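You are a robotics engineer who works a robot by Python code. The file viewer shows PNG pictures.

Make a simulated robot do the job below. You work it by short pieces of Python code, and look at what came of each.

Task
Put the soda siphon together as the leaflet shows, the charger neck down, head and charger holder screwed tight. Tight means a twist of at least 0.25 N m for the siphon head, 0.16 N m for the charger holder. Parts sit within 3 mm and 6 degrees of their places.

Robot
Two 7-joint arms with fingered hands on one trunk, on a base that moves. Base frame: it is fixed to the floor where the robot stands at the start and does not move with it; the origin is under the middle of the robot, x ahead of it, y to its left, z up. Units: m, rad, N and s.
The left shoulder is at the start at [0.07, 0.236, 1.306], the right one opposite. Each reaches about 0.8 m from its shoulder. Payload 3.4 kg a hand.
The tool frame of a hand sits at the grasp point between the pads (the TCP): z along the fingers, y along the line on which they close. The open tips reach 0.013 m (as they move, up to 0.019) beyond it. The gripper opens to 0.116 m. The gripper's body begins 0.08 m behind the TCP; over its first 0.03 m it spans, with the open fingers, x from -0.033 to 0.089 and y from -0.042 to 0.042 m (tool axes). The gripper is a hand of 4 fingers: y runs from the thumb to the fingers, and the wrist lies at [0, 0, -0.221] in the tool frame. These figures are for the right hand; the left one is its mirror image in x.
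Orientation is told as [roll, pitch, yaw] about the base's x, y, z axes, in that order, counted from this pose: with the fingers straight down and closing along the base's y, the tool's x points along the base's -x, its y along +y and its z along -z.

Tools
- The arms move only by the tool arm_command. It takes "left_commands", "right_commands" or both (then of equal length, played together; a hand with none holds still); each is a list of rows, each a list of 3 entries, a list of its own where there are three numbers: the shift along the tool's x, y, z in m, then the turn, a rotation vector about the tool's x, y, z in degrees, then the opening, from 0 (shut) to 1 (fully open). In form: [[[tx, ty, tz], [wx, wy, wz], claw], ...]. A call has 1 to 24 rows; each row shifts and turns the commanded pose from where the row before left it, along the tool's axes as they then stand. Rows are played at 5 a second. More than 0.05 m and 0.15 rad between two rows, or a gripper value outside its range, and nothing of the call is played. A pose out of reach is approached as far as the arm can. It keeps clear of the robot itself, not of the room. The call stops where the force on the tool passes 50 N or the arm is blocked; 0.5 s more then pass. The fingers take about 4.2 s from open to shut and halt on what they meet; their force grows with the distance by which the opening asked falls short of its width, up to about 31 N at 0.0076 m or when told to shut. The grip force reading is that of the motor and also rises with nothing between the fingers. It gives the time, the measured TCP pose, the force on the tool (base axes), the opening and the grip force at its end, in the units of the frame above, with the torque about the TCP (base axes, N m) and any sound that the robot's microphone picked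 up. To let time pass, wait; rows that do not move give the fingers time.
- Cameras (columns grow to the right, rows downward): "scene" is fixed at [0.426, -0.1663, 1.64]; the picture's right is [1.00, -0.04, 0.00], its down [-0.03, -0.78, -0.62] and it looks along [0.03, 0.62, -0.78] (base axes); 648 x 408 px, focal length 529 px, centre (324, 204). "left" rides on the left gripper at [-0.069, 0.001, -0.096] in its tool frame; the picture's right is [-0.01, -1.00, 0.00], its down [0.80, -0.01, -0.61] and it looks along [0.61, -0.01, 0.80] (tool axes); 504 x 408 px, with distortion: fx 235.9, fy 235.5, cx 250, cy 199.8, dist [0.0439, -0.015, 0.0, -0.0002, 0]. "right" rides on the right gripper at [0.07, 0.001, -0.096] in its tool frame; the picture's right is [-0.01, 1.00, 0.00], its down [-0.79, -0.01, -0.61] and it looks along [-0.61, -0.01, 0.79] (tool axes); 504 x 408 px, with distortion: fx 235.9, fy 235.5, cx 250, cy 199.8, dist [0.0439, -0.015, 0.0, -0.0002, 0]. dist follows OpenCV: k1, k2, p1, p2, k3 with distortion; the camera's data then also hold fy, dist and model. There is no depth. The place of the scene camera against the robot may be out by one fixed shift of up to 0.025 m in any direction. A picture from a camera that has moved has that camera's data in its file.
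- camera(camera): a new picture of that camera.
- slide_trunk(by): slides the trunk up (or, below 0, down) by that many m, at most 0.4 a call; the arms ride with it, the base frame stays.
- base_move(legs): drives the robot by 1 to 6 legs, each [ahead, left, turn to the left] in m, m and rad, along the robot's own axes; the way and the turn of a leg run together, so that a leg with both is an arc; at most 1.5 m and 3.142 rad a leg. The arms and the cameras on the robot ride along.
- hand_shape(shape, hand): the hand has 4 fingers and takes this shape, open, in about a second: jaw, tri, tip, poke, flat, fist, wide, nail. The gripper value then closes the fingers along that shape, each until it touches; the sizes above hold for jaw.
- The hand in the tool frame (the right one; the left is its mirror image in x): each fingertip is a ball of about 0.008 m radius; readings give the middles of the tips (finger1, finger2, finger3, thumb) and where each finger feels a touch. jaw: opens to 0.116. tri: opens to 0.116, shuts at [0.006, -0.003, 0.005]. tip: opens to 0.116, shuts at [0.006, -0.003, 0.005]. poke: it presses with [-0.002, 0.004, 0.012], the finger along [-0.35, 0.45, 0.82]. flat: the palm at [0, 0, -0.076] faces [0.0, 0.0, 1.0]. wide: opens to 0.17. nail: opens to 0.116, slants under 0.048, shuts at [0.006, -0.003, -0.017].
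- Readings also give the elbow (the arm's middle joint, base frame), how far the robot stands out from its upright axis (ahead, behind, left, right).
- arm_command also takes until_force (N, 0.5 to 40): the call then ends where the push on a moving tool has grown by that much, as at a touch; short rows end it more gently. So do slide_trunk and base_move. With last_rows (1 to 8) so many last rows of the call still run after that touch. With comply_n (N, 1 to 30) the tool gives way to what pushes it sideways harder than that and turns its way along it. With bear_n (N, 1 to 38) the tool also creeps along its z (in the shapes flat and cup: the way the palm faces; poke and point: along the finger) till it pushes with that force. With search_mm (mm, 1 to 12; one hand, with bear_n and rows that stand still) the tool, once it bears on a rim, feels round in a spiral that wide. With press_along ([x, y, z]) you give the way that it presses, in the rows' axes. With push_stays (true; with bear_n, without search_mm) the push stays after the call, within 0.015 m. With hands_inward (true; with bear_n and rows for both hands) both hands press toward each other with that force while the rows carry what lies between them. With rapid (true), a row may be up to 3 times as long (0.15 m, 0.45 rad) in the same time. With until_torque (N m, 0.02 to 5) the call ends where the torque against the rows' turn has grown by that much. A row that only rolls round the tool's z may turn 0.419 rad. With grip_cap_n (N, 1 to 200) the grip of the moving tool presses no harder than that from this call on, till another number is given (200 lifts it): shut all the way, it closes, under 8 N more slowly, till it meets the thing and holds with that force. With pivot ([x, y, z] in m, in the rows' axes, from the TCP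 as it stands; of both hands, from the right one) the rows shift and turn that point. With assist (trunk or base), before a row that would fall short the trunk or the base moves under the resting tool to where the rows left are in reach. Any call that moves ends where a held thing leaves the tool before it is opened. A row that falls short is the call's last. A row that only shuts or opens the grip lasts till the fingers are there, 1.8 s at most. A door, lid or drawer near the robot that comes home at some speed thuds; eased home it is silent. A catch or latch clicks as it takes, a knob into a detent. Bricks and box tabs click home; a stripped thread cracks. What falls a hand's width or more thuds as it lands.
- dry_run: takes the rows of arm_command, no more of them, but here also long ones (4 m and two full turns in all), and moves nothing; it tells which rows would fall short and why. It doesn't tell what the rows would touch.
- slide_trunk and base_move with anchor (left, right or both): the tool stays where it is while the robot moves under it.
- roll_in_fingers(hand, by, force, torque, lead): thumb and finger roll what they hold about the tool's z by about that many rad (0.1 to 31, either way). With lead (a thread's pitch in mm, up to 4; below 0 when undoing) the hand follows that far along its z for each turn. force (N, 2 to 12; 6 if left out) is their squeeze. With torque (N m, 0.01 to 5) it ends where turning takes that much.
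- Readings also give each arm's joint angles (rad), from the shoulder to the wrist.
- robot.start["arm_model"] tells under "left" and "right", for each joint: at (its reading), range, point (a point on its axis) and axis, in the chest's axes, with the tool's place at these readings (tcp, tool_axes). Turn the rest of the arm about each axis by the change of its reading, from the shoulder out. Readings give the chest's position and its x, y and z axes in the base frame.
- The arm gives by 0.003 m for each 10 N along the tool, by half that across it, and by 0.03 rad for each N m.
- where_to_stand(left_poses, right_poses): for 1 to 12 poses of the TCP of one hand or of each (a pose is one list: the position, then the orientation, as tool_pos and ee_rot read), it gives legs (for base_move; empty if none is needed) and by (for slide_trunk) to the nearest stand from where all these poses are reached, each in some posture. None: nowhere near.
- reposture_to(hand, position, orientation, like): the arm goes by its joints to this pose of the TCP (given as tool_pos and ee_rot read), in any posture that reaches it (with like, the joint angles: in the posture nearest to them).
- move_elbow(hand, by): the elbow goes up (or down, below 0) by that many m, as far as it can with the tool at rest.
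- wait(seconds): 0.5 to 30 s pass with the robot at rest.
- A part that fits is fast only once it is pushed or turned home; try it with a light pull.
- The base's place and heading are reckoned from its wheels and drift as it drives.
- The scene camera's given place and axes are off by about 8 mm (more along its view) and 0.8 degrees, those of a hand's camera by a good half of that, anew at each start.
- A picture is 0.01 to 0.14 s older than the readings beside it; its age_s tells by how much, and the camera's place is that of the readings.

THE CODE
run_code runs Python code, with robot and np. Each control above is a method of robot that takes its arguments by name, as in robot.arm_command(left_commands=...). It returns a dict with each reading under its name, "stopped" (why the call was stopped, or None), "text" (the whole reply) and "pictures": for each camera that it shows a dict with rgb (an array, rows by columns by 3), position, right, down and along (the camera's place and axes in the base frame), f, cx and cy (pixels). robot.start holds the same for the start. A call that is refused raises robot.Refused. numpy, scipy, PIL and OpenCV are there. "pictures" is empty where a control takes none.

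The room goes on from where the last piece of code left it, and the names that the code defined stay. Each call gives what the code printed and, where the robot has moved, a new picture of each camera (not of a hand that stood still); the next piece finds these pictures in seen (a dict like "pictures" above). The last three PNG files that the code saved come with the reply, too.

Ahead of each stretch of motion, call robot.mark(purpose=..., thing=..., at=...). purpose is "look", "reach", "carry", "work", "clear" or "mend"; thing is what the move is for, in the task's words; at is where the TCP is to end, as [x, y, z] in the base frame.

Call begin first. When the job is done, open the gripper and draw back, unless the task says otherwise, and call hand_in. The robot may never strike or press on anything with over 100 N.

Request:
begin()

```text
The code runs in /workdir/runs/start0.
clock: 0.0
left_tool_pos: [0.3864, 0.4353, 1.1206]
left_ee_rot: [-0.001, 0.003, 0.001]
left_ft_force: [0.1, 0.3, 0.2]
left_wrist_torque: [-0.02, -0.02, -0.01]
left_grip_width: 0.1162
left_grip_force: 0.0
left_shape: jaw
left_fingertips: [[-0.0183, 0.0656, 0.0052], [0.0184, 0.0663, 0.005], [0.0188, -0.0666, 0.0049], [-0.0184, -0.0669, 0.0046]]
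left_joint angles: [0.218, 1.759, -0.213, 1.951, -1.396, 1.51, -1.236]
left_elbow: [0.0874, 0.5067, 1.3567]
right_tool_pos: [0.4107, 0.0298, 1.1477]
right_ee_rot: [-0.002, 0.001, 0.001]
right_ft_force: [-0.9, 1.3, -0.3]
right_wrist_torque: [0.01, 0.0, 0.04]
right_grip_width: 0.1158
right_grip_force: 0.0
right_shape: jaw
right_fingertips: [[0.0189, 0.0665, 0.0049], [-0.0188, 0.0658, 0.0048], [-0.0195, -0.0664, 0.0048], [0.0191, -0.0661, 0.0054]]
right_joint angles: [1.309, 0.115, -1.107, 1.655, 1.321, -2.011, -0.15]
right_elbow: [0.337, -0.244, 1.2494]
trunk travel left (down, up): [-0.812, 0.128]
robot x, y, heading: [0.0026, 0.0017, -0.001]
stands out: [0.482, 0.263, 0.574, 0.302]
chest position: [0.0038, 0.0027, 1.3055]
chest axes: [[1.0, 0.0, -0.0023], [0.0, 1.0, -0.0017], [0.0023, 0.0017, 1.0]]
at 0 s; pictures: scene, right, left
```

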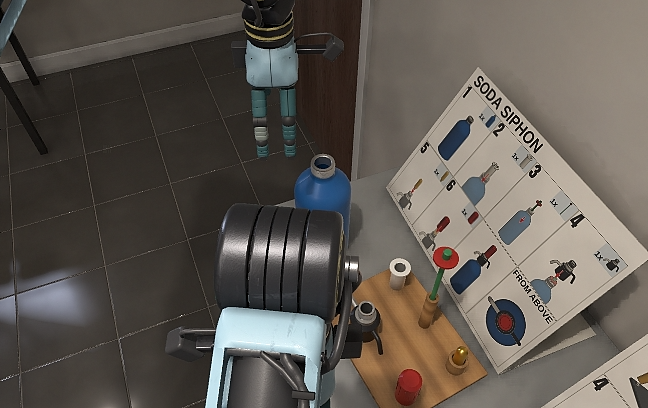

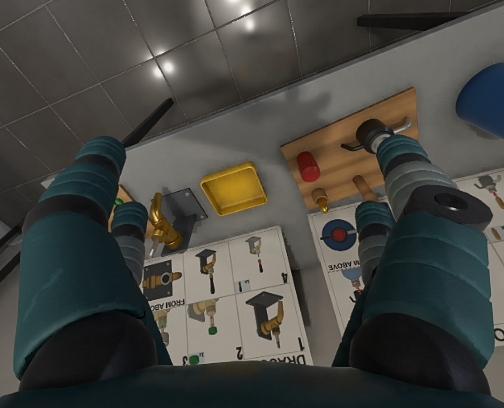

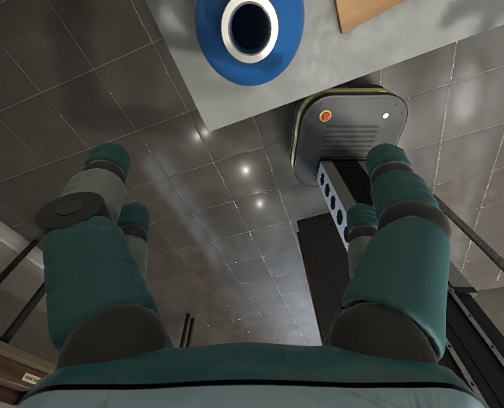

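```python
import cv2, json
from PIL import Image
print(robot.start.keys())
P=robot.start['pictures']
for k,v in P.items():
    print(k,{a:(b if a!='rgb' else b.shape) for a,b in v.items()})
print(json.dumps(robot.start['arm_model'],default=lambda x: np.array(x).tolist()))
def crop(p,x0,y0,x1,y1,s,name):
    im=Image.fromarray(p['rgb'] if isinstance(p,dict) else p).crop((x0,y0,x1,y1))
    im=im.resize((int((x1-x0)*s),int((y1-y0)*s)),Image.LANCZOS); im.save(name)
crop(P['scene'],380,60,648,380,4,'a.png')
crop(P['scene'],280,140,500,408,4,'b.png')
```

```text
dict_keys(['stopped', 'text', 'clock', 'left_tool_pos', 'left_ee_rot', 'left_ft_force', 'left_wrist_torque', 'left_grip_width', 'left_grip_force', 'left_shape', 'left_fingertips', 'left_joint angles', 'left_elbow', 'right_tool_pos', 'right_ee_rot', 'right_ft_force', 'right_wrist_torque', 'right_grip_width', 'right_grip_force', 'right_shape', 'right_fingertips', 'right_joint angles', 'right_elbow', 'trunk travel left (down, up)', 'robot x, y, heading', 'stands out', 'chest position', 'chest axes', 'pictures', 'arm_model'])
scene {'position': array([ 0.426 , -0.1663,  1.64  ]), 'right': array([ 0.9991, -0.0418,  0.    ]), 'down': array([-0.0328, -0.7825, -0.6218]), 'along': array([ 0.026 ,  0.6213, -0.7832]), 'f': 529.0, 'cx': 324.0, 'cy': 204.0, 'age_s': 0.031, 'rgb': (408, 648, 3)}
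right {'position': array([0.3412, 0.0313, 1.2438]), 'right': array([ 9.6e-03,  1.0e+00, -9.0e-04]), 'down': array([ 0.7949, -0.0071,  0.6068]), 'along': array([ 0.6067, -0.0065, -0.7949]), 'f': 235.9, 'cx': 250.0, 'cy': 199.8, 'fy': 235.5, 'dist': array([ 0.0439, -0.015 ,  0.    , -0.0002,  0.    ]), 'model': 'radial', 'age_s': 0.042, 'rgb': (408, 504, 3)}
left {'position': array([0.4559, 0.4343, 1.2166]), 'right': array([ 0.0091, -1.    ,  0.0014]), 'down': array([-0.793 , -0.0063,  0.6093]), 'along': array([-0.6093, -0.0066, -0.793 ]), 'f': 235.9, 'cx': 250.0, 'cy': 199.8, 'fy': 235.5, 'dist': array([ 0.0439, -0.015 ,  0.    , -0.0002,  0.    ]), 'model': 'radial', 'age_s': 0.028, 'rgb': (408, 504, 3)}
{"left": {"at": [0.21799, 1.75964, -0.21293, 1.95163, -1.39696, 1.50988, -1.23569], "range": [[-1.15192, 2.96706], [-0.40143, 2.56563], [-2.56563, 2.56563], [0.03491, 2.51327], [-2.86234, 2.86234], [-2.00713, 2.00713], [-3.00197, 3.00197]], "point": [[0.0669, 0.167, 0.0005], [0.0669, 0.2339, 0.0006], [0.0636, 0.3144, 0.0158], [0.0844, 0.5036, 0.0515], [0.1855, 0.4983, 0.0509], [0.3801, 0.4305, 0.0389], [0.3802, 0.4307, -0.0161]], "axis": [[0.0, -1.0, -0.0017], [0.9758, -0.0004, 0.2186], [0.0411, -0.9819, -0.1849], [0.0036, 0.1852, -0.9827], [-0.9428, 0.3282, 0.0584], [0.3289, 0.9444, 0.0032], [-0.0034, -0.0022, 1.0]], "slides": [false, false, false, false, false, false, false], "tcp": [0.3808, 0.431, -0.1826], "tool_axes": [[-1.0, 0.0, -0.0034], [0.0, 1.0, 0.0022], [0.0034, 0.0022, -1.0]]}, "right": {"at": [1.3083, 0.11519, -1.10602, 1.6537, 1.32052, -2.01027, -0.14992], "range": [[-1.15192, 2.96706], [-0.40143, 2.56563], [-2.56563, 2.56563], [0.03491, 2.51327], [-2.86234, 2.86234], [-2.00713, 2.00713], [-3.00197, 3.00197]], "point": [[0.0669, -0.1714, 0.0], [0.0669, -0.2383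, -0.0002], [0.1457, -0.2477, -0.0211], [0.3356, -0.2442, -0.0584], [0.3766, -0.1585, -0.0231], [0.4043, 0.0259, 0.0652], [0.4045, 0.026, 0.0102]], "axis": [[0.0, -1.0, -0.0017], [-0.2572, 0.0016, -0.9664], [0.96, -0.1145, -0.2557], [0.1801, -0.4468, 0.8763], [0.1343, 0.8937, 0.4281], [0.9887, -0.15, 0.0029], [0.0033, 0.0023, -1.0]], "slides": [false, false, false, false, false, false, false], "tcp": [0.4051, 0.0264, -0.1562], "tool_axes": [[-1.0, 0.0006, -0.0033], [0.0006, 1.0, 0.0023], [0.0033, 0.0023, -1.0]]}}
at 0 s; pictures: a.png, b.png
```

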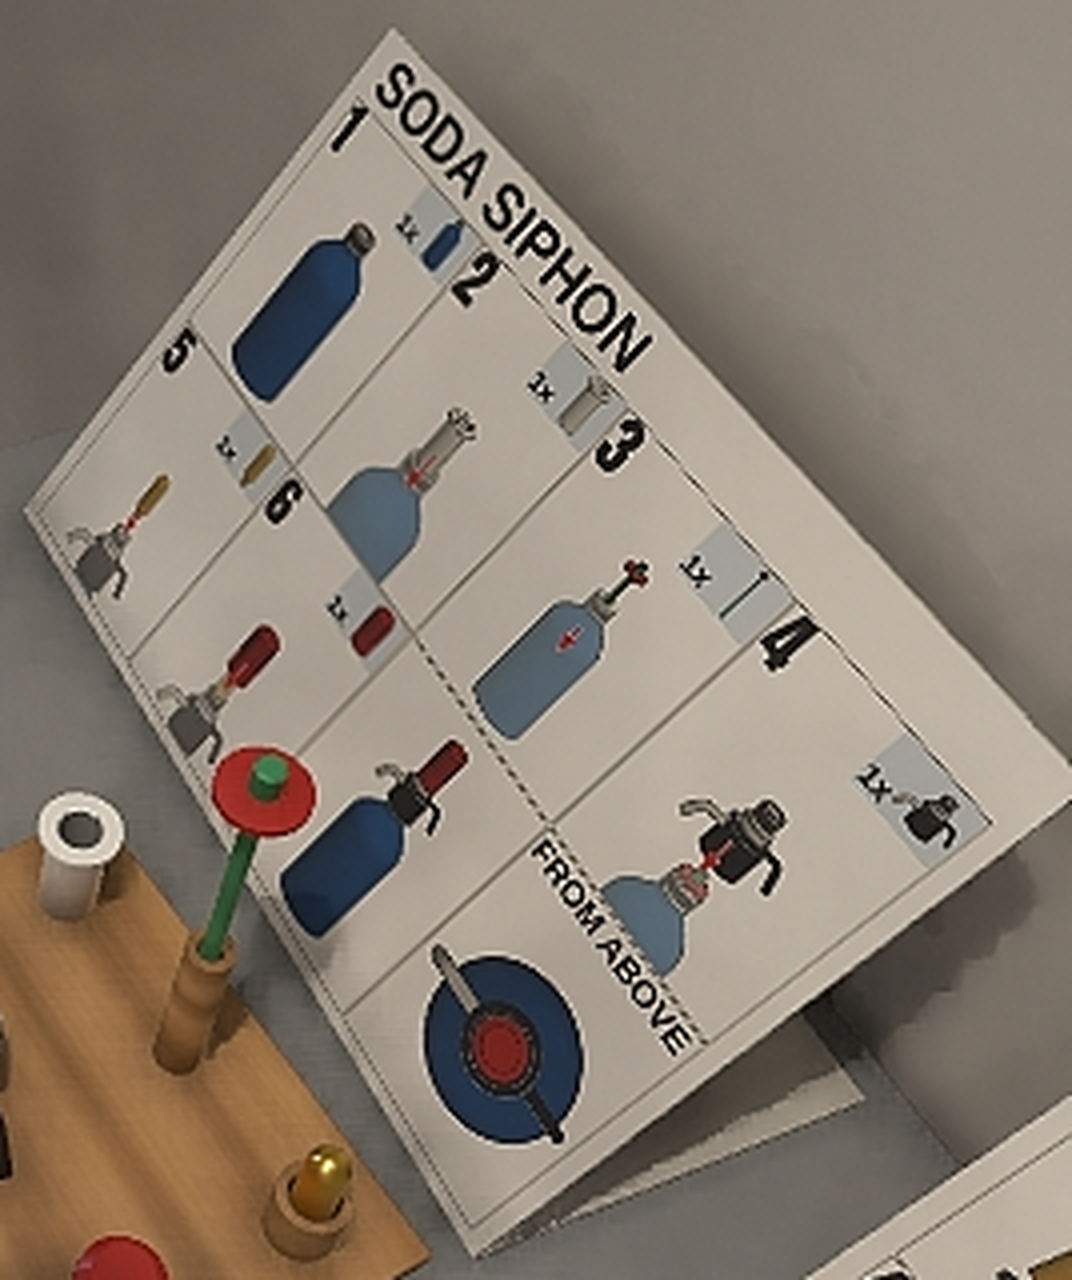

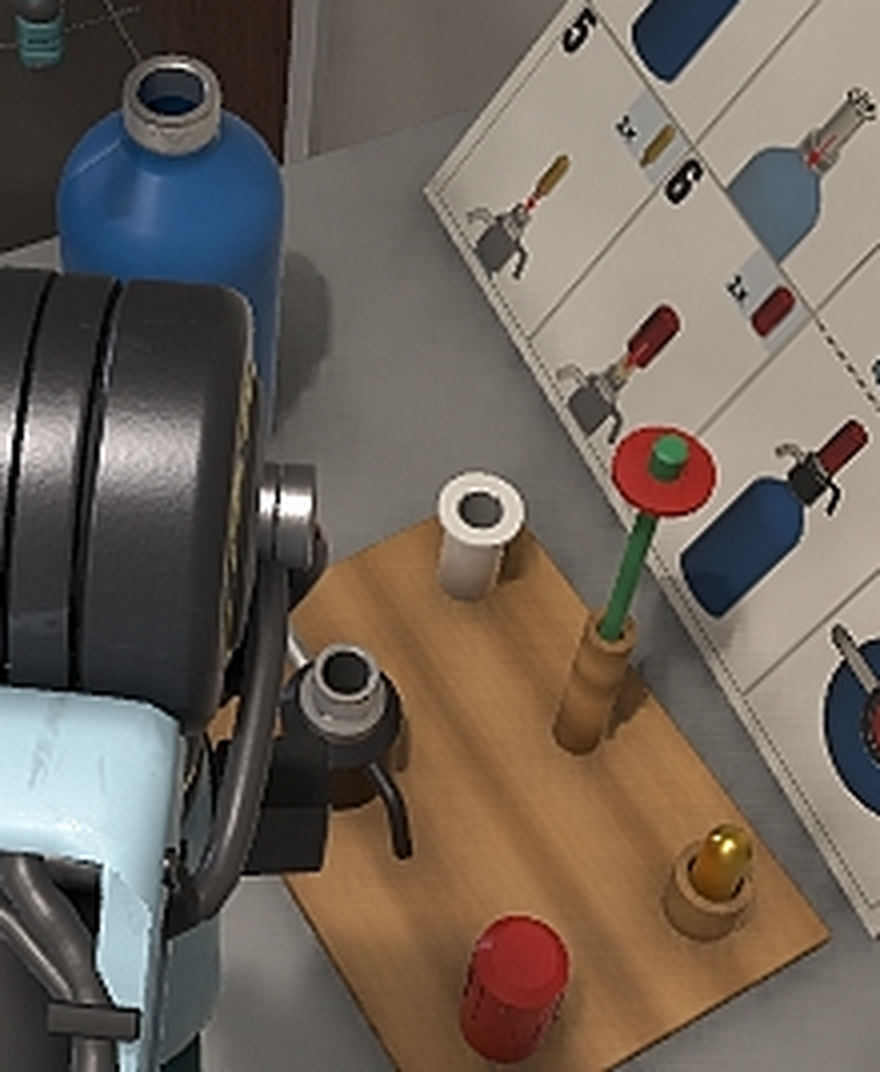

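```python
def snap(cam,n=4):
    ims=[];p=None
    for i in range(n):
        r=robot.camera(camera=cam); p=r['pictures'][cam]; ims.append(p['rgb'].astype(float))
    p=dict(p); p['rgb']=np.clip(np.mean(ims,0)+.5,0,255).astype(np.uint8); return p
S0=snap('scene',8);R0=snap('right',8);L0=snap('left',8)
r=robot.camera(camera='scene'); print(r['text'])
crop(R0,260,50,504,290,4.5,'a.png')
crop(L0,150,0,430,150,4,'b.png')
crop(S0,0,0,648,408,2,'c.png')
```

```text
taken
at 0 s; pictures: a.png, b.png, c.png
```

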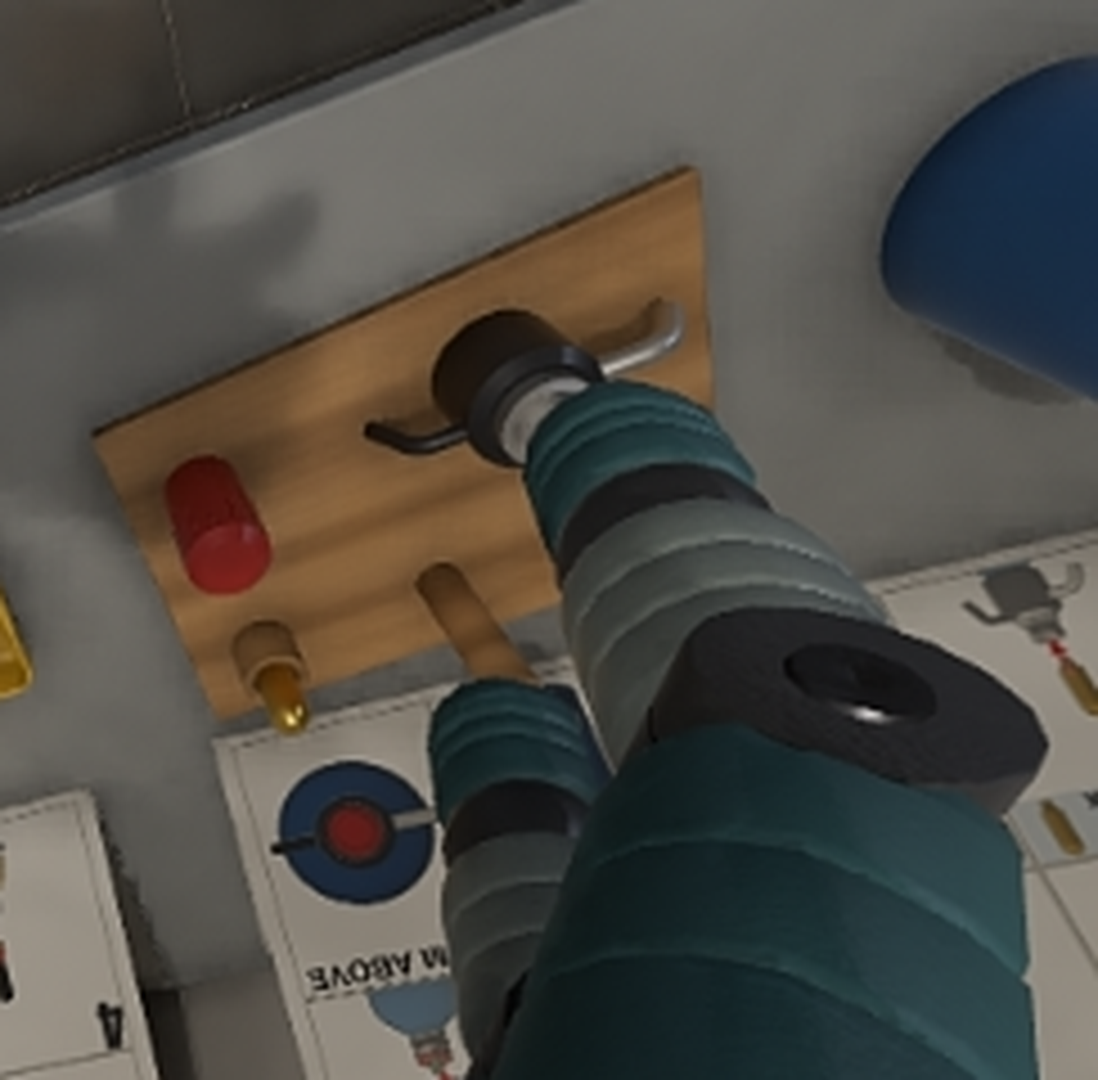

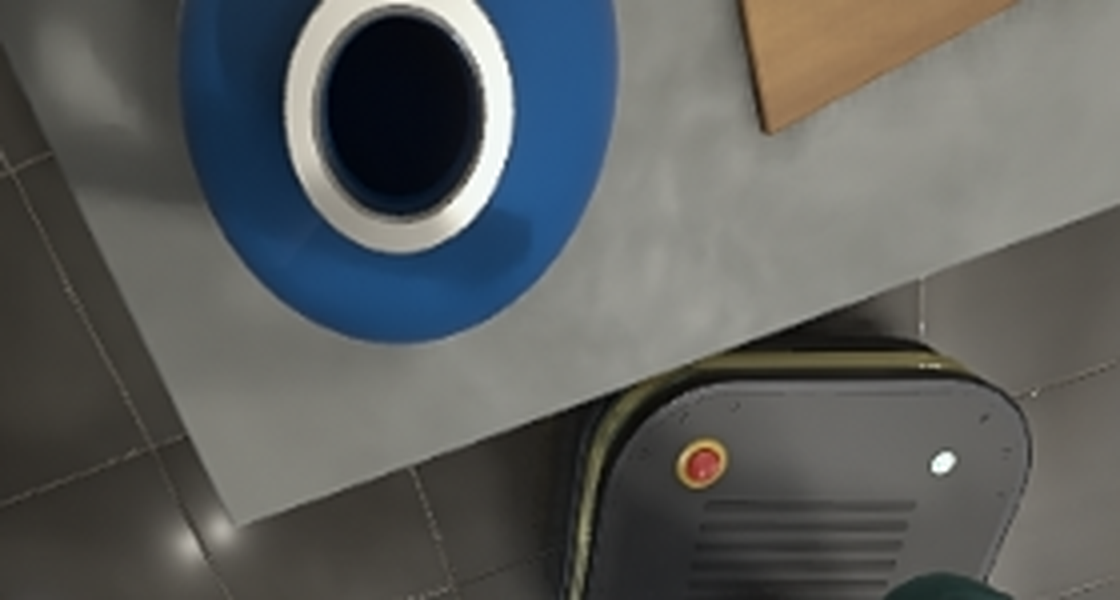

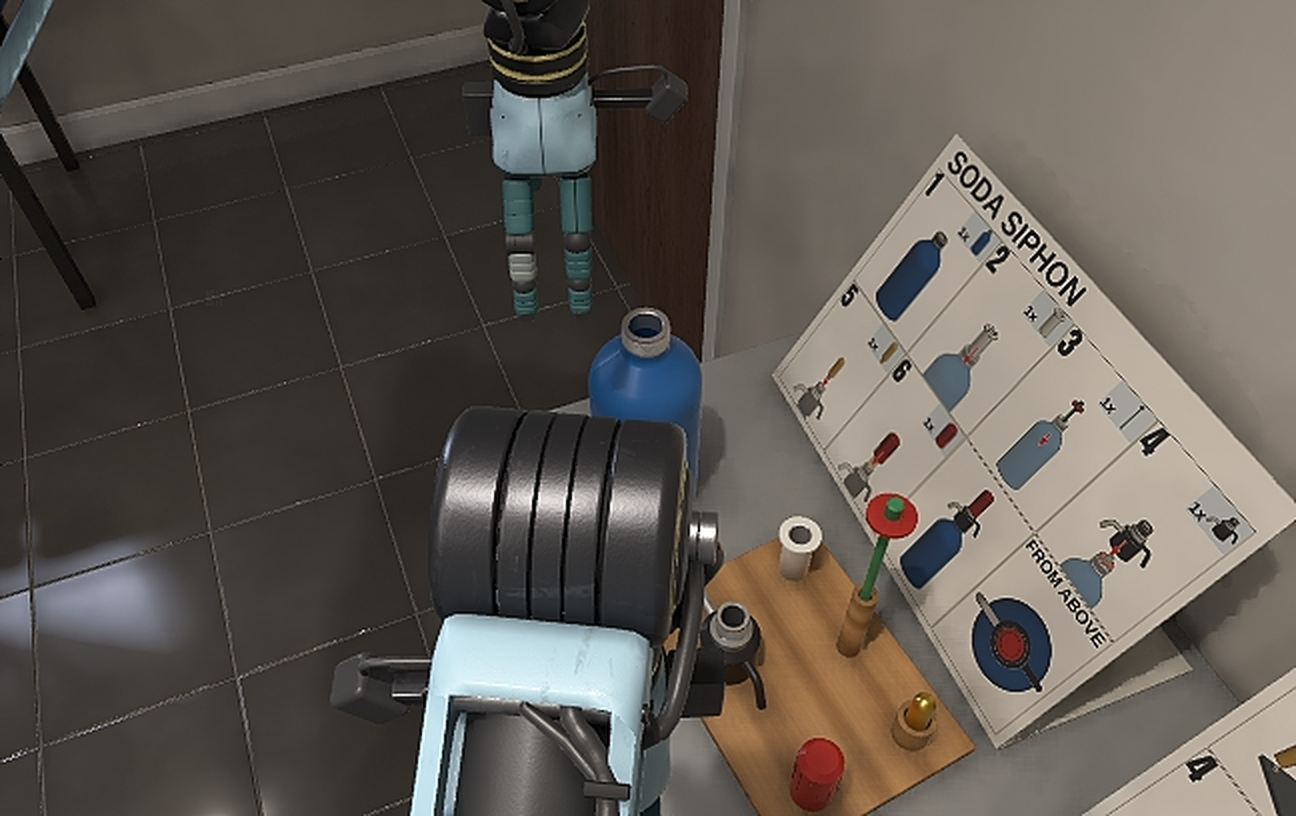

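```python
from scipy.spatial.transform import Rotation as Rot, Slerp
from scipy.optimize import least_squares
np.set_printoptions(precision=4,suppress=True,linewidth=160)
def camR(p):
    M=np.stack([p['right'],p['down'],p['along']],1); u,s,vt=np.linalg.svd(M); return u@vt
def Kd(p):
    return np.array([[p['f'],0,p['cx']],[0,p.get('fy',p['f']),p['cy']],[0,0,1.]]), np.array(p.get('dist',np.zeros(5)),float)
def ray(p,u,v):
    K,d=Kd(p); n=cv2.undistortPoints(np.array([[[u,v]]],float),K,d)[0,0]
    r=camR(p)@np.array([n[0],n[1],1]); return np.array(p['position']),r/np.linalg.norm(r)
def proj(p,X):
    X=np.atleast_2d(np.array(X,float)); K,d=Kd(p); Xc=(X-p['position'])@camR(p)
    return cv2.projectPoints(Xc,np.zeros(3),np.zeros(3),K,d)[0][:,0]
def tri(*obs):
    A=np.zeros((3,3));b=np.zeros(3);rs=[ray(*o) for o in obs]
    for o,d in rs:
        M=np.eye(3)-np.outer(d,d);A+=M;b+=M@o
    X=np.linalg.solve(A,b)
    return X,[round(float(np.linalg.norm(np.cross(X-o,d))),4) for o,d in rs]
def atz(p,u,v,z):
    o,d=ray(p,u,v); return o+d*(z-o[2])/d[2]
print('mouth',tri((S0,323.2,163.3),(L0,249.7,29)))
print('tray c1',tri((R0,260+697/4.5,50+170/4.5),(L0,150+770/4,132/4)))
print('tray c3',tri((R0,260+215/4.5,50+720/4.5),(S0,280+828/4,140+934/4)))
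print('holder top',tri((R0,260+229/4.5,50+556/4.5),(S0,280+520/4,140+962/4)))
print('charger top',tri((R0,260+291/4.5,50+715/4.5),(S0,280+730/4,140+846/4)))
print('riser stand base',tri((R0,260+440/4.5,50+585/4.5),(S0,280+579/4,140+733/4)))
print('lever tip',tri((R0,260+372/4.5,50+431/4.5),(S0,280+404/4,140+853/4)))
print('leaflet corner',tri((R0,260+214/4.5,50+740/4.5),(S0,380+477/4,60+1257/4)))
def Rof(e): return Rot.from_euler('xyz',e).as_matrix()@np.diag([-1.,1,-1])
st=robot.start
for h in ['left','right']:
    T=np.array(st[h+'_fingertips'])@Rof(st[h+'_ee_rot']).T+st[h+'_tool_pos']
    print(h,T,proj(S0,T),proj(L0 if h=='left' else R0,T))
crop(S0,230,90,360,220,8,'a.png')
crop(S0,340,240,480,408,7,'b.png')
```

```text
mouth (array([0.4488, 0.434 , 0.9924]), [0.001, 0.001])
tray c1 (array([0.4381, 0.305 , 0.8107]), [0.001, 0.001])
tray c3 (array([0.7047, 0.1532, 0.8026]), [0.0138, 0.0138])
holder top (array([0.5693, 0.1287, 0.8573]), [0.015, 0.015])
charger top (array([0.655 , 0.1692, 0.8596]), [0.0145, 0.0145])
riser stand base (array([0.6105, 0.2372, 0.8224]), [0.0151, 0.0151])
lever tip (array([0.5331, 0.1889, 0.8209]), [0.0155, 0.0155])
leaflet corner (array([0.7284, 0.1567, 0.7912]), [0.0152, 0.0152])
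left [[0.4046 0.5009 1.1153]
 [0.3679 0.5016 1.1156]
 [0.3677 0.3687 1.1158]
 [0.4049 0.3684 1.116 ]] [[292.4092  78.8782]
 [268.8244  79.0743]
 [266.4419 139.2355]
 [292.9987 138.4865]] [[105.1049 153.5575]
 [127.9272 213.723 ]
 [364.828  215.733 ]
 [390.3107 156.0389]]
right [[ 0.3917  0.0963  1.1427]
 [ 0.4294  0.0956  1.1427]
 [ 0.4303 -0.0366  1.143 ]
 [ 0.3917 -0.0363  1.1425]] [[280.646  304.5779]
 [316.7961 303.7583]
 [322.6952 437.4665]
 [279.2289 439.2557]] [[391.8055 153.0348]
 [366.4346 214.699 ]
 [131.4417 217.6921]
 [106.1022 155.021 ]]
at 0 s; pictures: a.png, b.png
```

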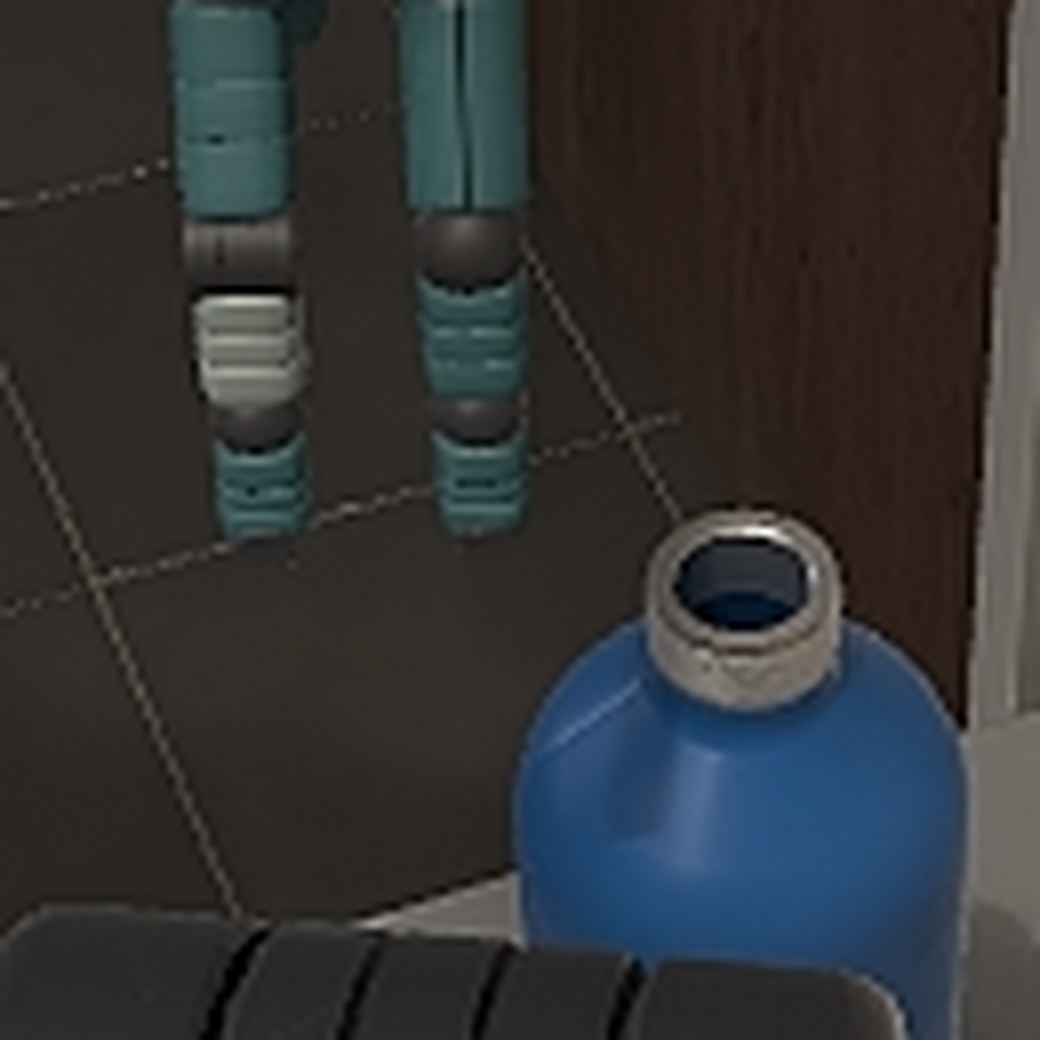

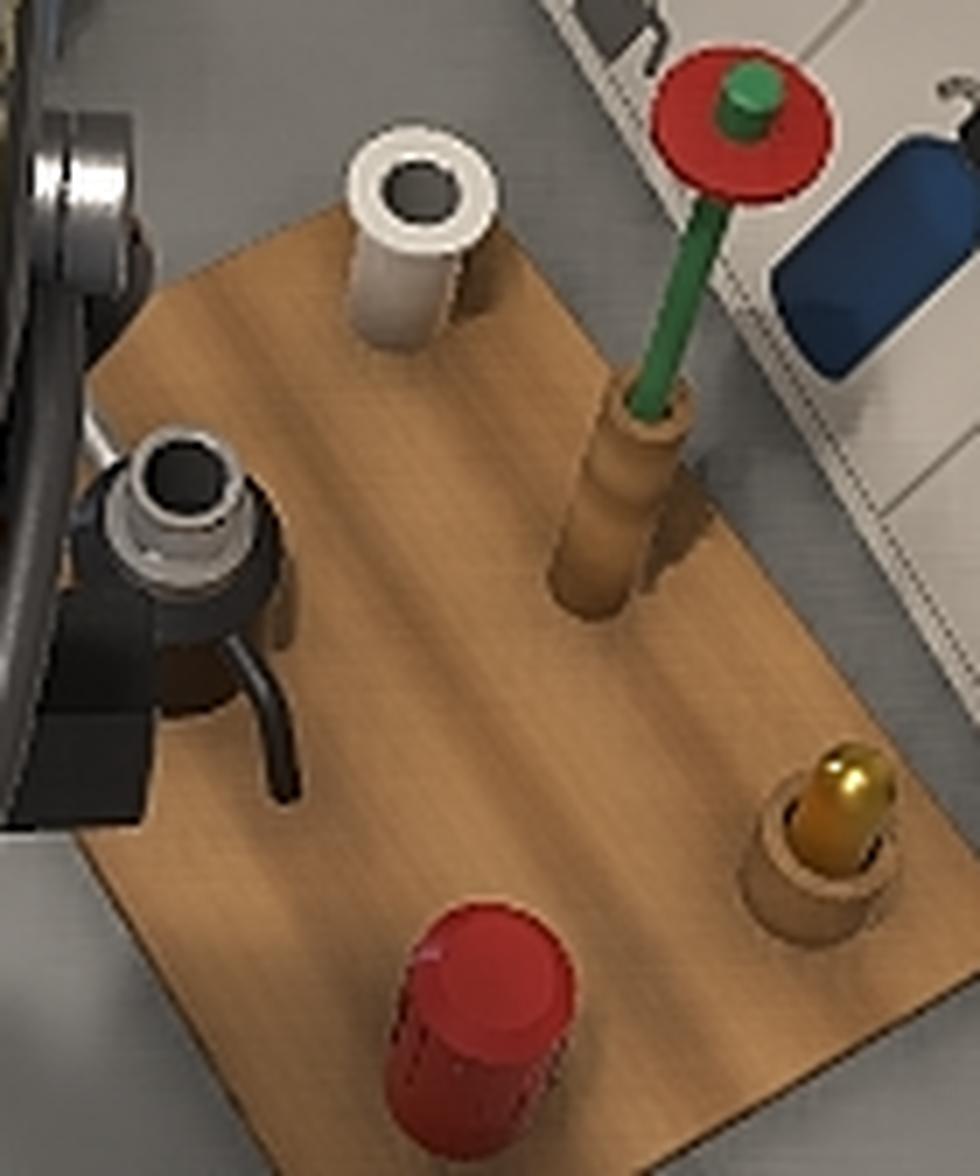

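```python
def adj(p,x):
    q=dict(p); Rm=Rot.from_rotvec(x[3:6]).as_matrix()@camR(p)
    q['position']=np.array(p['position'])+x[:3]; q['right'],q['down'],q['along']=Rm.T; return q
obs={'mouth':[('S',323.0,162.8),('L',249.7,29)],
'c1':[('R',260+697/4.5,50+170/4.5),('L',150+770/4,132/4)],
'c3':[('R',260+215/4.5,50+720/4.5),('S',280+828/4,140+934/4)],
'holder':[('R',260+229/4.5,50+558/4.5),('S',340+497/7,240+975/7)],
'charger':[('R',260+289/4.5,50+712/4.5),('S',340+855/7,240+783/7)],
'stand':[('R',260+440/4.5,50+585/4.5),('S',340+590/7,240+583/7)],
'lever':[('R',260+372/4.5,50+431/4.5),('S',340+286/7,240+792/7)],
'leaf':[('R',260+214/4.5,50+740/4.5),('S',380+477/4,60+1257/4)]}
TL=np.array(st['left_fingertips'])@Rof(st['left_ee_rot']).T+st['left_tool_pos']
names=list(obs)
def res(x):
    C={'S':adj(S0,x[:6]),'R':adj(R0,x[6:12]),'L':adj(L0,x[12:18])}
    r=[x[:3]/.015,x[3:6]/.01,x[6:9]/.003,x[9:12]/.006,x[12:15]/.003,x[15:18]/.006]
    for i,n in enumerate(names):
        for c,u,v in obs[n]: r.append((proj(C[c],x[18+3*i:21+3*i])[0]-[u,v])/.7)
    r.append((proj(C['S'],TL[2:])-[[262.8,152.1],[289.8,151.5]]).ravel()/1.)
    return np.concatenate(r)
C0={'S':S0,'R':R0,'L':L0}
x0=np.concatenate([np.zeros(18)]+[tri(*[(C0[c],u,v) for c,u,v in obs[n]])[0] for n in names])
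s=least_squares(res,x0,x_scale=.01); x=s.x
print(s.cost,x[:18].reshape(3,6))
for i,n in enumerate(names): print(n,x[18+3*i:21+3*i])
Sa,Ra,La=adj(S0,x[:6]),adj(R0,x[6:12]),adj(L0,x[12:18])
zt=0.80
print('table corner',atz(La,209,131,zt),'edge',atz(La,430,52,zt),atz(La,150,10,zt), atz(Ra,260,102,zt),atz(Ra,130,147,zt))
print('legs',atz(Ra,358,20,0),atz(Ra,170,101,0))
print('base front',atz(La,345,88,0.25),atz(La,292,150,0.25),atz(La,408,110,0.25))
print('sleeve base',atz(Sa,340+398/7,240+308/7,0.808),'head post',atz(Sa,340+175/7,240+650/7,0.808),'chg',atz(Sa,340+812/7,240+882/7,0.808),'holder',atz(Sa,340+461/7,240+1088/7,0.808))
print('leaflet bl',atz(Sa,386,187.5,zt))
crop(R0,0,0,504,408,2.4,'a.png');crop(L0,0,0,504,408,2.4,'b.png')
```

```text
3.8977268255837623 [[ 0.0047  0.0205 -0.0066  0.0108  0.0027 -0.0013]
 [ 0.0005 -0.0016 -0.0009 -0.0046 -0.0004 -0.0003]
 [ 0.0026 -0.0002 -0.0001 -0.0003 -0.0023  0.0002]]
mouth [0.4519 0.4338 1.0224]
c1 [0.4405 0.3032 0.8052]
c3 [0.6983 0.1602 0.817 ]
holder [0.568  0.1371 0.8697]
charger [0.6528 0.1775 0.8654]
stand [0.6131 0.2496 0.8206]
lever [0.5345 0.1997 0.8231]
leaf [0.7218 0.1635 0.8049]
table corner [0.2963 0.506  0.8   ] edge [0.4172 0.1672 0.8   ] [0.4628 0.5687 0.8   ] [0.4602 0.0439 0.8   ] [ 0.5453 -0.215   0.8   ]
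legs [0.3607 0.4673 0.    ] [ 0.6677 -0.3793  0.    ]
base front [0.2505 0.0744 0.25  ] [-0.001   0.2421  0.25  ] [ 0.1701 -0.1924  0.25  ]
sleeve base [0.5793 0.3334 0.808 ] head post [0.5137 0.2422 0.808 ] chg [0.6546 0.1786 0.808 ] holder [0.5675 0.1353 0.808 ]
leaflet bl [0.588  0.5682 0.8   ]
at 0 s; pictures: a.png, b.png
```

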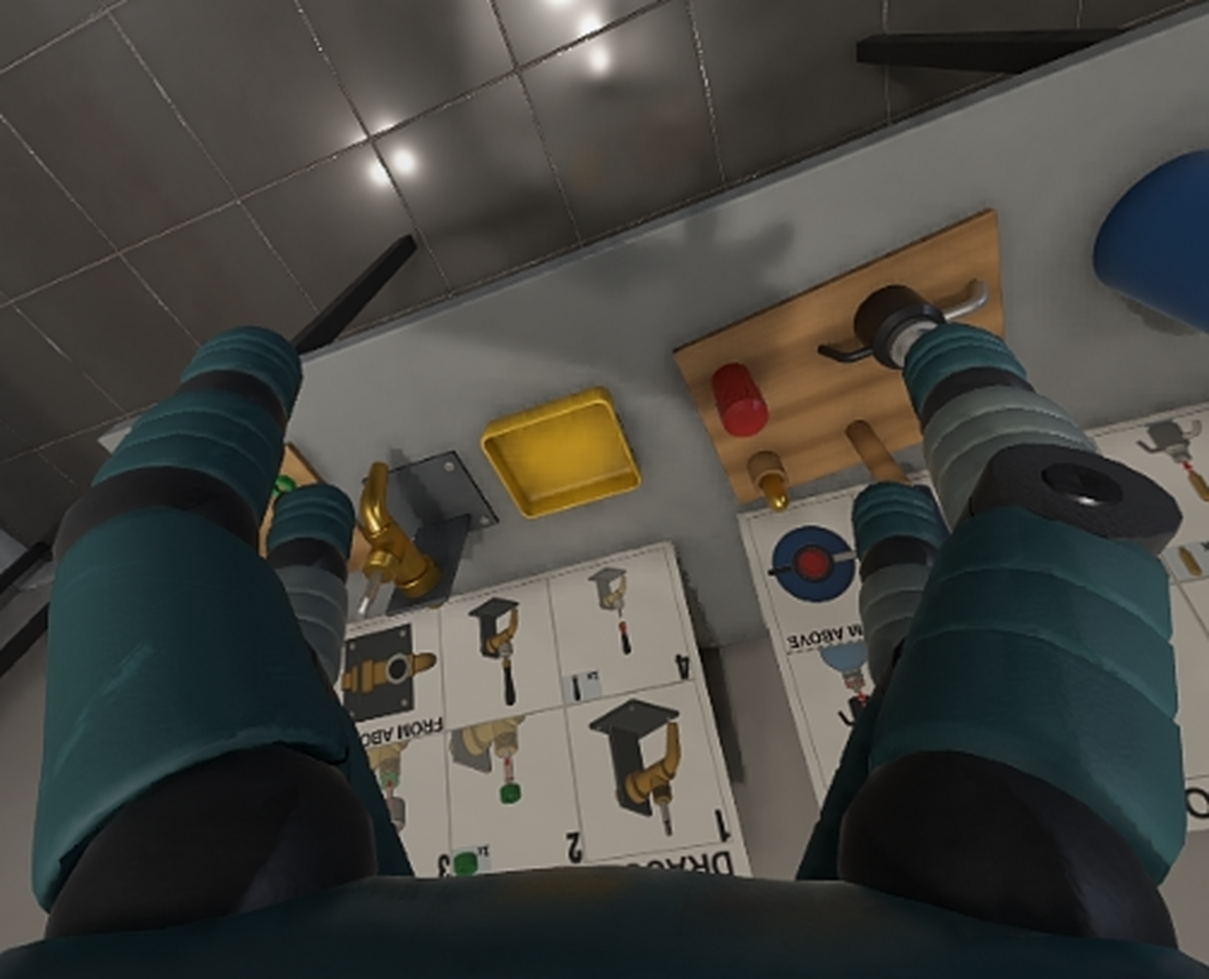

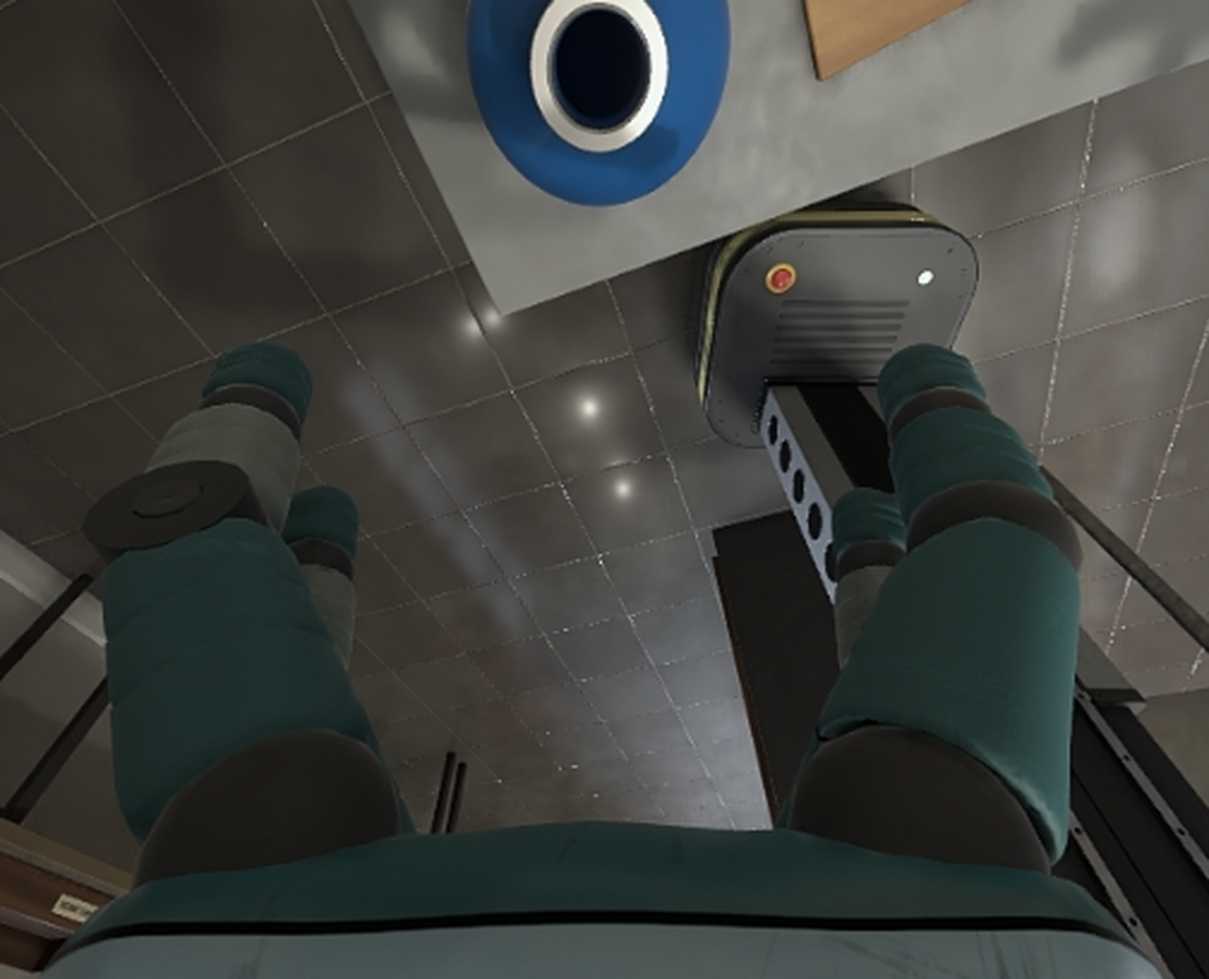

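```python
AM=robot.start['arm_model']
def fk(h,q):
    m=AM[h]; R=np.eye(3); t=np.zeros(3); pts=[]
    for i in range(7):
        p=np.array(m['point'][i]); a=np.array(m['axis'][i]); a=a/np.linalg.norm(a)
        pts.append(R@p+t)
        Ri=Rot.from_rotvec(a*(q[i]-m['at'][i])).as_matrix(); t=t+R@(p-Ri@p); R=R@Ri
    return R@np.array(m['tcp'])+t, R@np.array(m['tool_axes']).T, np.array(pts)
def ik(h,pos,Rm,q0,w=.02):
    rg=np.array(AM[h]['range']); q0=np.clip(q0,rg[:,0]+.021,rg[:,1]-.021)
    def f(q):
        p,R,_=fk(h,q); return np.concatenate([(p-pos)*10,Rot.from_matrix(R@Rm.T).as_rotvec()*3,w*(q-q0)])
    s=least_squares(f,q0,bounds=(rg[:,0]+.02,rg[:,1]-.02)); return s.x,np.linalg.norm(s.fun[:3])/10,np.linalg.norm(s.fun[3:6])/3
def Rz(a): return Rot.from_euler('z',a).as_matrix()
def eul(R): return Rot.from_matrix(R@np.diag([-1.,1,-1])).as_euler('xyz')
B=np.array([0.452,0.434])
def Rside(yaw,tilt): return Rof([0,-np.pi/2+tilt,yaw])
def test(bx,by,th,zc,yawR=np.radians(62),tilt=np.radians(12)):
    c=np.array([bx,by,zc]);Q=Rz(th).T
    print('---',bx,by,th,zc)
    for n,p in [('sleeve',[.58,.333,.86]),('riser',[.615,.255,.975]),('riserUp',[.615,.255,1.08]),('head',[.514,.242,.855]),('chg',[.655,.179,.855]),('holder',[.568,.136,.85]),('mouth',[.452,.434,1.03]),('high',[.452,.434,1.22])]:
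        q,e,er=ik('left',Q@(np.array(p)-c),Q@Rof([0,0,.34]),np.array(st['left_joint angles']))
        print(n,np.round(q,2),round(e,4),round(er,3),'elbow',Q.T@fk('left',q)[2][3]+c)
    R=Rside(yawR,tilt)
    for d in [0,.08]:
        p=np.array([*B,.915])-d*R[:,2]
        q,e,er=ik('right',Q@(p-c),Q@R,np.array([.5,0,-.8,1.,.5,0,0]))
        print('hold',d,np.round(q,2),round(e,4),round(er,3),'elbow',Q.T@fk('right',q)[2][3]+c,'wrist(chest)',fk('right',q)[2][5])
test(.165,.115,.2,1.306)
test(.16,.14,.1,1.306)
R=Rside(np.radians(62),np.radians(12))
r=robot.where_to_stand(left_poses=[[.58,.333,.86,0,0,.34],[.655,.179,.85,0,0,.34],[.568,.136,.85,0,0,.34],[.452,.434,1.03,0,0,.34],[.452,.434,1.22,0,0,.34]],right_poses=[[*B,.915,*eul(R)],[*(np.array([*B,.915])-.08*R[:,2]),*eul(R)]])
print(r['text'])
```

```text
--- 0.165 0.115 0.2 1.306
sleeve [ 0.6   0.46 -0.97  1.53 -2.4   1.56 -0.63] 0.0 0.0 elbow [0.3191 0.4888 1.1062]
riser [ 0.87  0.27 -1.02  1.53 -2.27  1.8  -0.45] 0.0 0.0 elbow [0.3865 0.4502 1.1451]
riserUp [-1.13  2.55  1.09  1.88 -1.29  1.15 -0.27] 0.0492 0.112 elbow [0.3767 0.5315 1.3976]
head [ 0.47  0.37 -1.06  1.73 -2.55  1.64 -0.39] 0.0 0.0 elbow [0.2992 0.4583 1.0781]
chg [ 0.87 -0.13 -1.13  0.8  -2.41  1.42 -0.59] 0.0001 0.0 elbow [0.4051 0.3403 1.1438]
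holder [ 0.65 -0.03 -1.17  1.25 -2.55  1.56 -0.35] 0.0 0.0 elbow [0.3626 0.3599 1.0974]
mouth [ 0.43  1.15 -0.56  2.32 -1.91  1.76 -0.51] 0.0 0.0 elbow [0.2087 0.6113 1.2036]
high [-0.06  2.26  0.36  2.22 -0.86  1.36 -0.71] 0.0 0.0 elbow [0.1804 0.5647 1.4875]
hold 0 [ 0.33 -0.04 -1.51  1.29 -1.16 -0.54  0.05] 0.0 0.0 elbow [ 0.3596 -0.0489  1.0494] wrist(chest) [ 0.207   0.0884 -0.345 ]
hold 0.08 [-0.37  0.   -0.92  1.66 -0.81 -0.09 -1.05] 0.0 0.0 elbow [ 0.1938 -0.0987  1.0441] wrist(chest) [ 0.1573  0.028  -0.3284]
--- 0.16 0.14 0.1 1.306
sleeve [ 0.54  0.53 -0.93  1.61 -2.4   1.57 -0.54] 0.0 0.0 elbow [0.3341 0.5118 1.1042]
riser [ 0.84  0.34 -0.99  1.6  -2.27  1.82 -0.37] 0.0 0.0 elbow [0.404  0.4678 1.1407]
riserUp [-1.13  2.55  1.08  1.87 -1.29  1.17 -0.19] 0.0355 0.082 elbow [0.4122 0.5335 1.3973]
head [ 0.44  0.4  -1.03  1.77 -2.56  1.65 -0.3 ] 0.0 0.0 elbow [0.3184 0.4759 1.0763]
chg [ 0.84 -0.05 -1.1   0.9  -2.42  1.44 -0.51] 0.0001 0.0 elbow [0.4183 0.3618 1.1361]
holder [ 0.64  0.01 -1.14  1.28 -2.56  1.57 -0.28] 0.0 0.0 elbow [0.3791 0.3741 1.0952]
mouth [ 0.31  1.27 -0.47  2.41 -1.87  1.68 -0.39] 0.0 0.0 elbow [0.2297 0.6411 1.2263]
high [ 0.07  2.19  0.28  2.3  -0.87  1.4  -0.59] 0.0 0.0 elbow [0.1966 0.5971 1.4745]
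hold 0 [-0.14 -0.17 -0.97  1.33 -0.7  -0.04 -1.08] 0.0 0.0 elbow [ 0.2229 -0.0225  1.0408] wrist(chest) [ 0.1997  0.0832 -0.345 ]
hold 0.08 [-0.25  0.12 -1.05  1.69 -0.76 -0.13 -0.96] 0.0 0.0 elbow [ 0.1979 -0.1022  1.0362] wrist(chest) [ 0.1562  0.0182 -0.3284]
legs: [[0.075, 0.15, 0.0], [0.0, 0.0, -0.262]]
by: -0.2
at 0 s; pictures: scene
```

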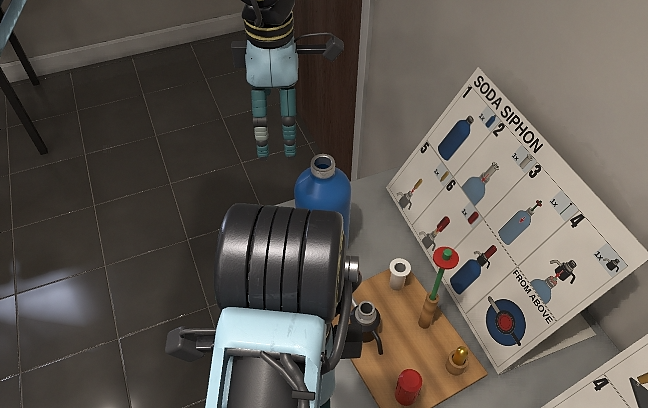

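```python
def segd(a,b,c,d):
    s=np.linspace(0,1,60)[:,None]; A=a+(b-a)*s; C=c+(d-c)*s
    return np.linalg.norm(A[:,None]-C[None],axis=2).min()
def test2(bx,by,th,zc,yawL=np.radians(-20),tilt=np.radians(15)):
    c=np.array([bx,by,zc]);Q=Rz(th).T
    print('---',bx,by,th,zc,'leg',Q@(np.array([.36,.467,0])-c))
    for n,p in [('sleeve',[.58,.333,.86]),('riser',[.615,.255,.975]),('riserUp',[.615,.255,1.08]),('head',[.514,.242,.855]),('chg',[.655,.179,.855]),('holder',[.568,.136,.85]),('mouth',[.452,.434,1.03]),('hold',[.452,.434,1.11]),('high',[.452,.434,1.22])]:
        q,e,er=ik('right',Q@(np.array(p)-c),Q@Rof([0,0,.34]),np.array([.8,.8,-.7,1.6,1.7,-1.6,0]))
        pts=fk('right',q)[2]@Q+c; m=np.array([.452,.434,1.04])
        print(n,np.round(q,2),round(e,4),round(er,3),'elbow',pts[3],'sight',round(segd(pts[1],pts[3],Sa['position'],m),3),round(segd(pts[3],pts[5],Sa['position'],m),3))
    R=Rside(yawL,tilt)
    for d in [0,.08]:
        p=np.array([*B,.89])-d*R[:,2]
        q,e,er=ik('left',Q@(p-c),Q@R,np.array([.2,0.5,-.5,1.4,-2,0,-1]))
        print('hold',d,np.round(q,2),round(e,4),round(er,3),'elbow',Q.T@fk('left',q)[2][3]+c,'wrist(chest)',fk('left',q)[2][5])
test2(.16,.14,.65,1.306)
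test2(.17,.12,.65,1.306)
```

```text
--- 0.16 0.14 0.65 1.306 leg [ 0.3571  0.1393 -1.306 ]
sleeve [ 0.84  0.46 -1.29  1.48  0.93 -1.44 -0.29] 0.0 0.0 elbow [0.5719 0.0337 1.1391] sight 0.152 0.137
riser [ 0.86  0.8  -1.08  1.89  1.1  -1.67 -0.31] 0.0 0.0 elbow [ 0.5986 -0.049   1.1798] sight 0.154 0.17
riserUp [ 1.03  0.79 -0.97  1.96  1.29 -1.89 -0.25] 0.0 0.0 elbow [ 0.6148 -0.0368  1.2129] sight 0.15 0.172
head [ 0.61  0.72 -1.28  1.94  0.79 -1.47 -0.11] 0.0 0.0 elbow [ 0.5625 -0.0545  1.1283] sight 0.155 0.13
chg [ 0.62  0.94 -1.1   1.72  1.   -1.33 -0.54] 0.0 0.0 elbow [ 0.5748 -0.1015  1.1649] sight 0.155 0.261
holder [ 0.43  1.1  -1.12  2.06  0.86 -1.28 -0.31] 0.0 0.0 elbow [ 0.5557 -0.1497  1.177 ] sight 0.155 0.227
mouth [ 1.15  0.07 -1.3   1.53  1.13 -1.78  0.09] 0.0 0.0 elbow [0.5545 0.1513 1.2009] sight 0.111 0.064
hold [ 1.3   0.05 -1.21  1.54  1.27 -1.9   0.14] 0.0 0.0 elbow [0.5612 0.1639 1.2415] sight 0.092 0.087
high [ 1.58  0.   -1.15  1.43  1.52 -1.99  0.16] 0.0 0.0 elbow [0.5602 0.1761 1.3199] sight 0.06 0.113
hold 0 [ 0.28  0.87 -1.21  1.7  -2.73 -0.28 -1.35] 0.0 0.0 elbow [0.0063 0.5594 1.1216] wrist(chest) [ 0.2946  0.2372 -0.3586]
hold 0.08 [ 0.07  1.12 -1.06  1.86 -2.78 -0.39 -1.31] 0.0 0.0 elbow [-0.051   0.5686  1.1658] wrist(chest) [ 0.2528  0.3022 -0.3379]
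--- 0.17 0.12 0.65 1.306 leg [ 0.3613  0.1613 -1.306 ]
sleeve [ 0.86  0.39 -1.31  1.42  0.93 -1.43 -0.27] 0.0 0.0 elbow [0.5771 0.0337 1.1394] sight 0.161 0.137
riser [ 0.89  0.73 -1.11  1.86  1.09 -1.68 -0.27] 0.0 0.0 elbow [ 0.6095 -0.0492  1.1769] sight 0.162 0.17
riserUp [ 1.06  0.72 -1.    1.93  1.28 -1.9  -0.21] 0.0 0.0 elbow [ 0.6259 -0.0363  1.2121] sight 0.159 0.174
head [ 0.65  0.65 -1.31  1.89  0.79 -1.48 -0.08] 0.0 0.0 elbow [ 0.5717 -0.0537  1.1233] sight 0.162 0.13
chg [ 0.65  0.88 -1.13  1.71  0.98 -1.35 -0.49] 0.0 0.0 elbow [ 0.5864 -0.1065  1.1586] sight 0.162 0.261
holder [ 0.46  1.03 -1.15  2.05  0.84 -1.32 -0.27] 0.0 0.0 elbow [ 0.5675 -0.1543  1.1646] sight 0.162 0.227
mouth [ 1.17 -0.01 -1.31  1.43  1.13 -1.76  0.08] 0.0 0.0 elbow [0.5517 0.1493 1.2068] sight 0.116 0.063
hold [ 1.32 -0.03 -1.22  1.44  1.26 -1.88  0.12] 0.0 0.0 elbow [0.5578 0.1606 1.2476] sight 0.097 0.085
high [ 1.58 -0.08 -1.15  1.33  1.48 -1.99  0.13] 0.0 0.0 elbow [0.5534 0.1728 1.3211] sight 0.065 0.107
hold 0 [ 0.3   0.92 -1.22  1.68 -2.77 -0.33 -1.28] 0.0 0.0 elbow [0.0111 0.5465 1.1314] wrist(chest) [ 0.2987  0.2592 -0.3586]
hold 0.08 [ 0.07  1.16 -1.05  1.83 -2.82 -0.45 -1.25] 0.0 0.0 elbow [-0.0445  0.5528  1.1753] wrist(chest) [ 0.2569  0.3242 -0.3379]
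at 0 s; pictures: none, as the robot has not moved
```

```python
th=.651;V=np.array([[np.sin(th),-(1-np.cos(th))],[1-np.cos(th),np.sin(th)]])/th
al=np.linalg.solve(V,[.1574,.1383]);print(al)
robot.mark(purpose='reach',thing='soda siphon bottle',at=[0.47,0.41,1.148])
r=robot.base_move(legs=[[float(al[0]),float(al[1]),th]]);print(r['text']);last=r
```

```text
[0.1968 0.0821]
clock: 2.7
left_tool_pos: [0.2034, 0.7169, 1.1181]
left_ee_rot: [-0.004, 0.004, 0.643]
left_ft_force: [-0.5, 0.1, 0.5]
left_wrist_torque: [0.01, 0.01, 0.0]
left_grip_width: 0.1162
left_grip_force: 0.0
left_shape: jaw
left_fingertips: [[-0.0183, 0.0656, 0.0052], [0.0184, 0.0663, 0.005], [0.0188, -0.0666, 0.0049], [-0.0184, -0.0669, 0.0046]]
left_joint angles: [0.216, 1.759, -0.213, 1.95, -1.396, 1.511, -1.237]
left_elbow: [-0.0763, 0.5964, 1.354]
right_tool_pos: [0.4647, 0.408, 1.1454]
right_ee_rot: [-0.004, 0.005, 0.642]
right_ft_force: [0.3, -0.2, 0.3]
right_wrist_torque: [0.02, 0.01, 0.01]
right_grip_width: 0.1158
right_grip_force: 0.1
right_shape: jaw
right_fingertips: [[0.0189, 0.0665, 0.0049], [-0.0188, 0.0658, 0.0048], [-0.0195, -0.0664, 0.0048], [0.0191, -0.0661, 0.0054]]
right_joint angles: [1.309, 0.113, -1.107, 1.651, 1.321, -2.011, -0.15]
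right_elbow: [0.572, 0.1497, 1.2448]
trunk travel left (down, up): [-0.812, 0.128]
robot x, y, heading: [0.1537, 0.1355, 0.64]
stands out: [0.483, 0.263, 0.574, 0.301]
chest position: [0.1564, 0.1417, 1.3055]
chest axes: [[0.8005, 0.5993, -0.0031], [-0.5993, 0.8005, -0.0024], [0.001, 0.0038, 1.0]]
at 3 s; pictures: scene, right, left
```

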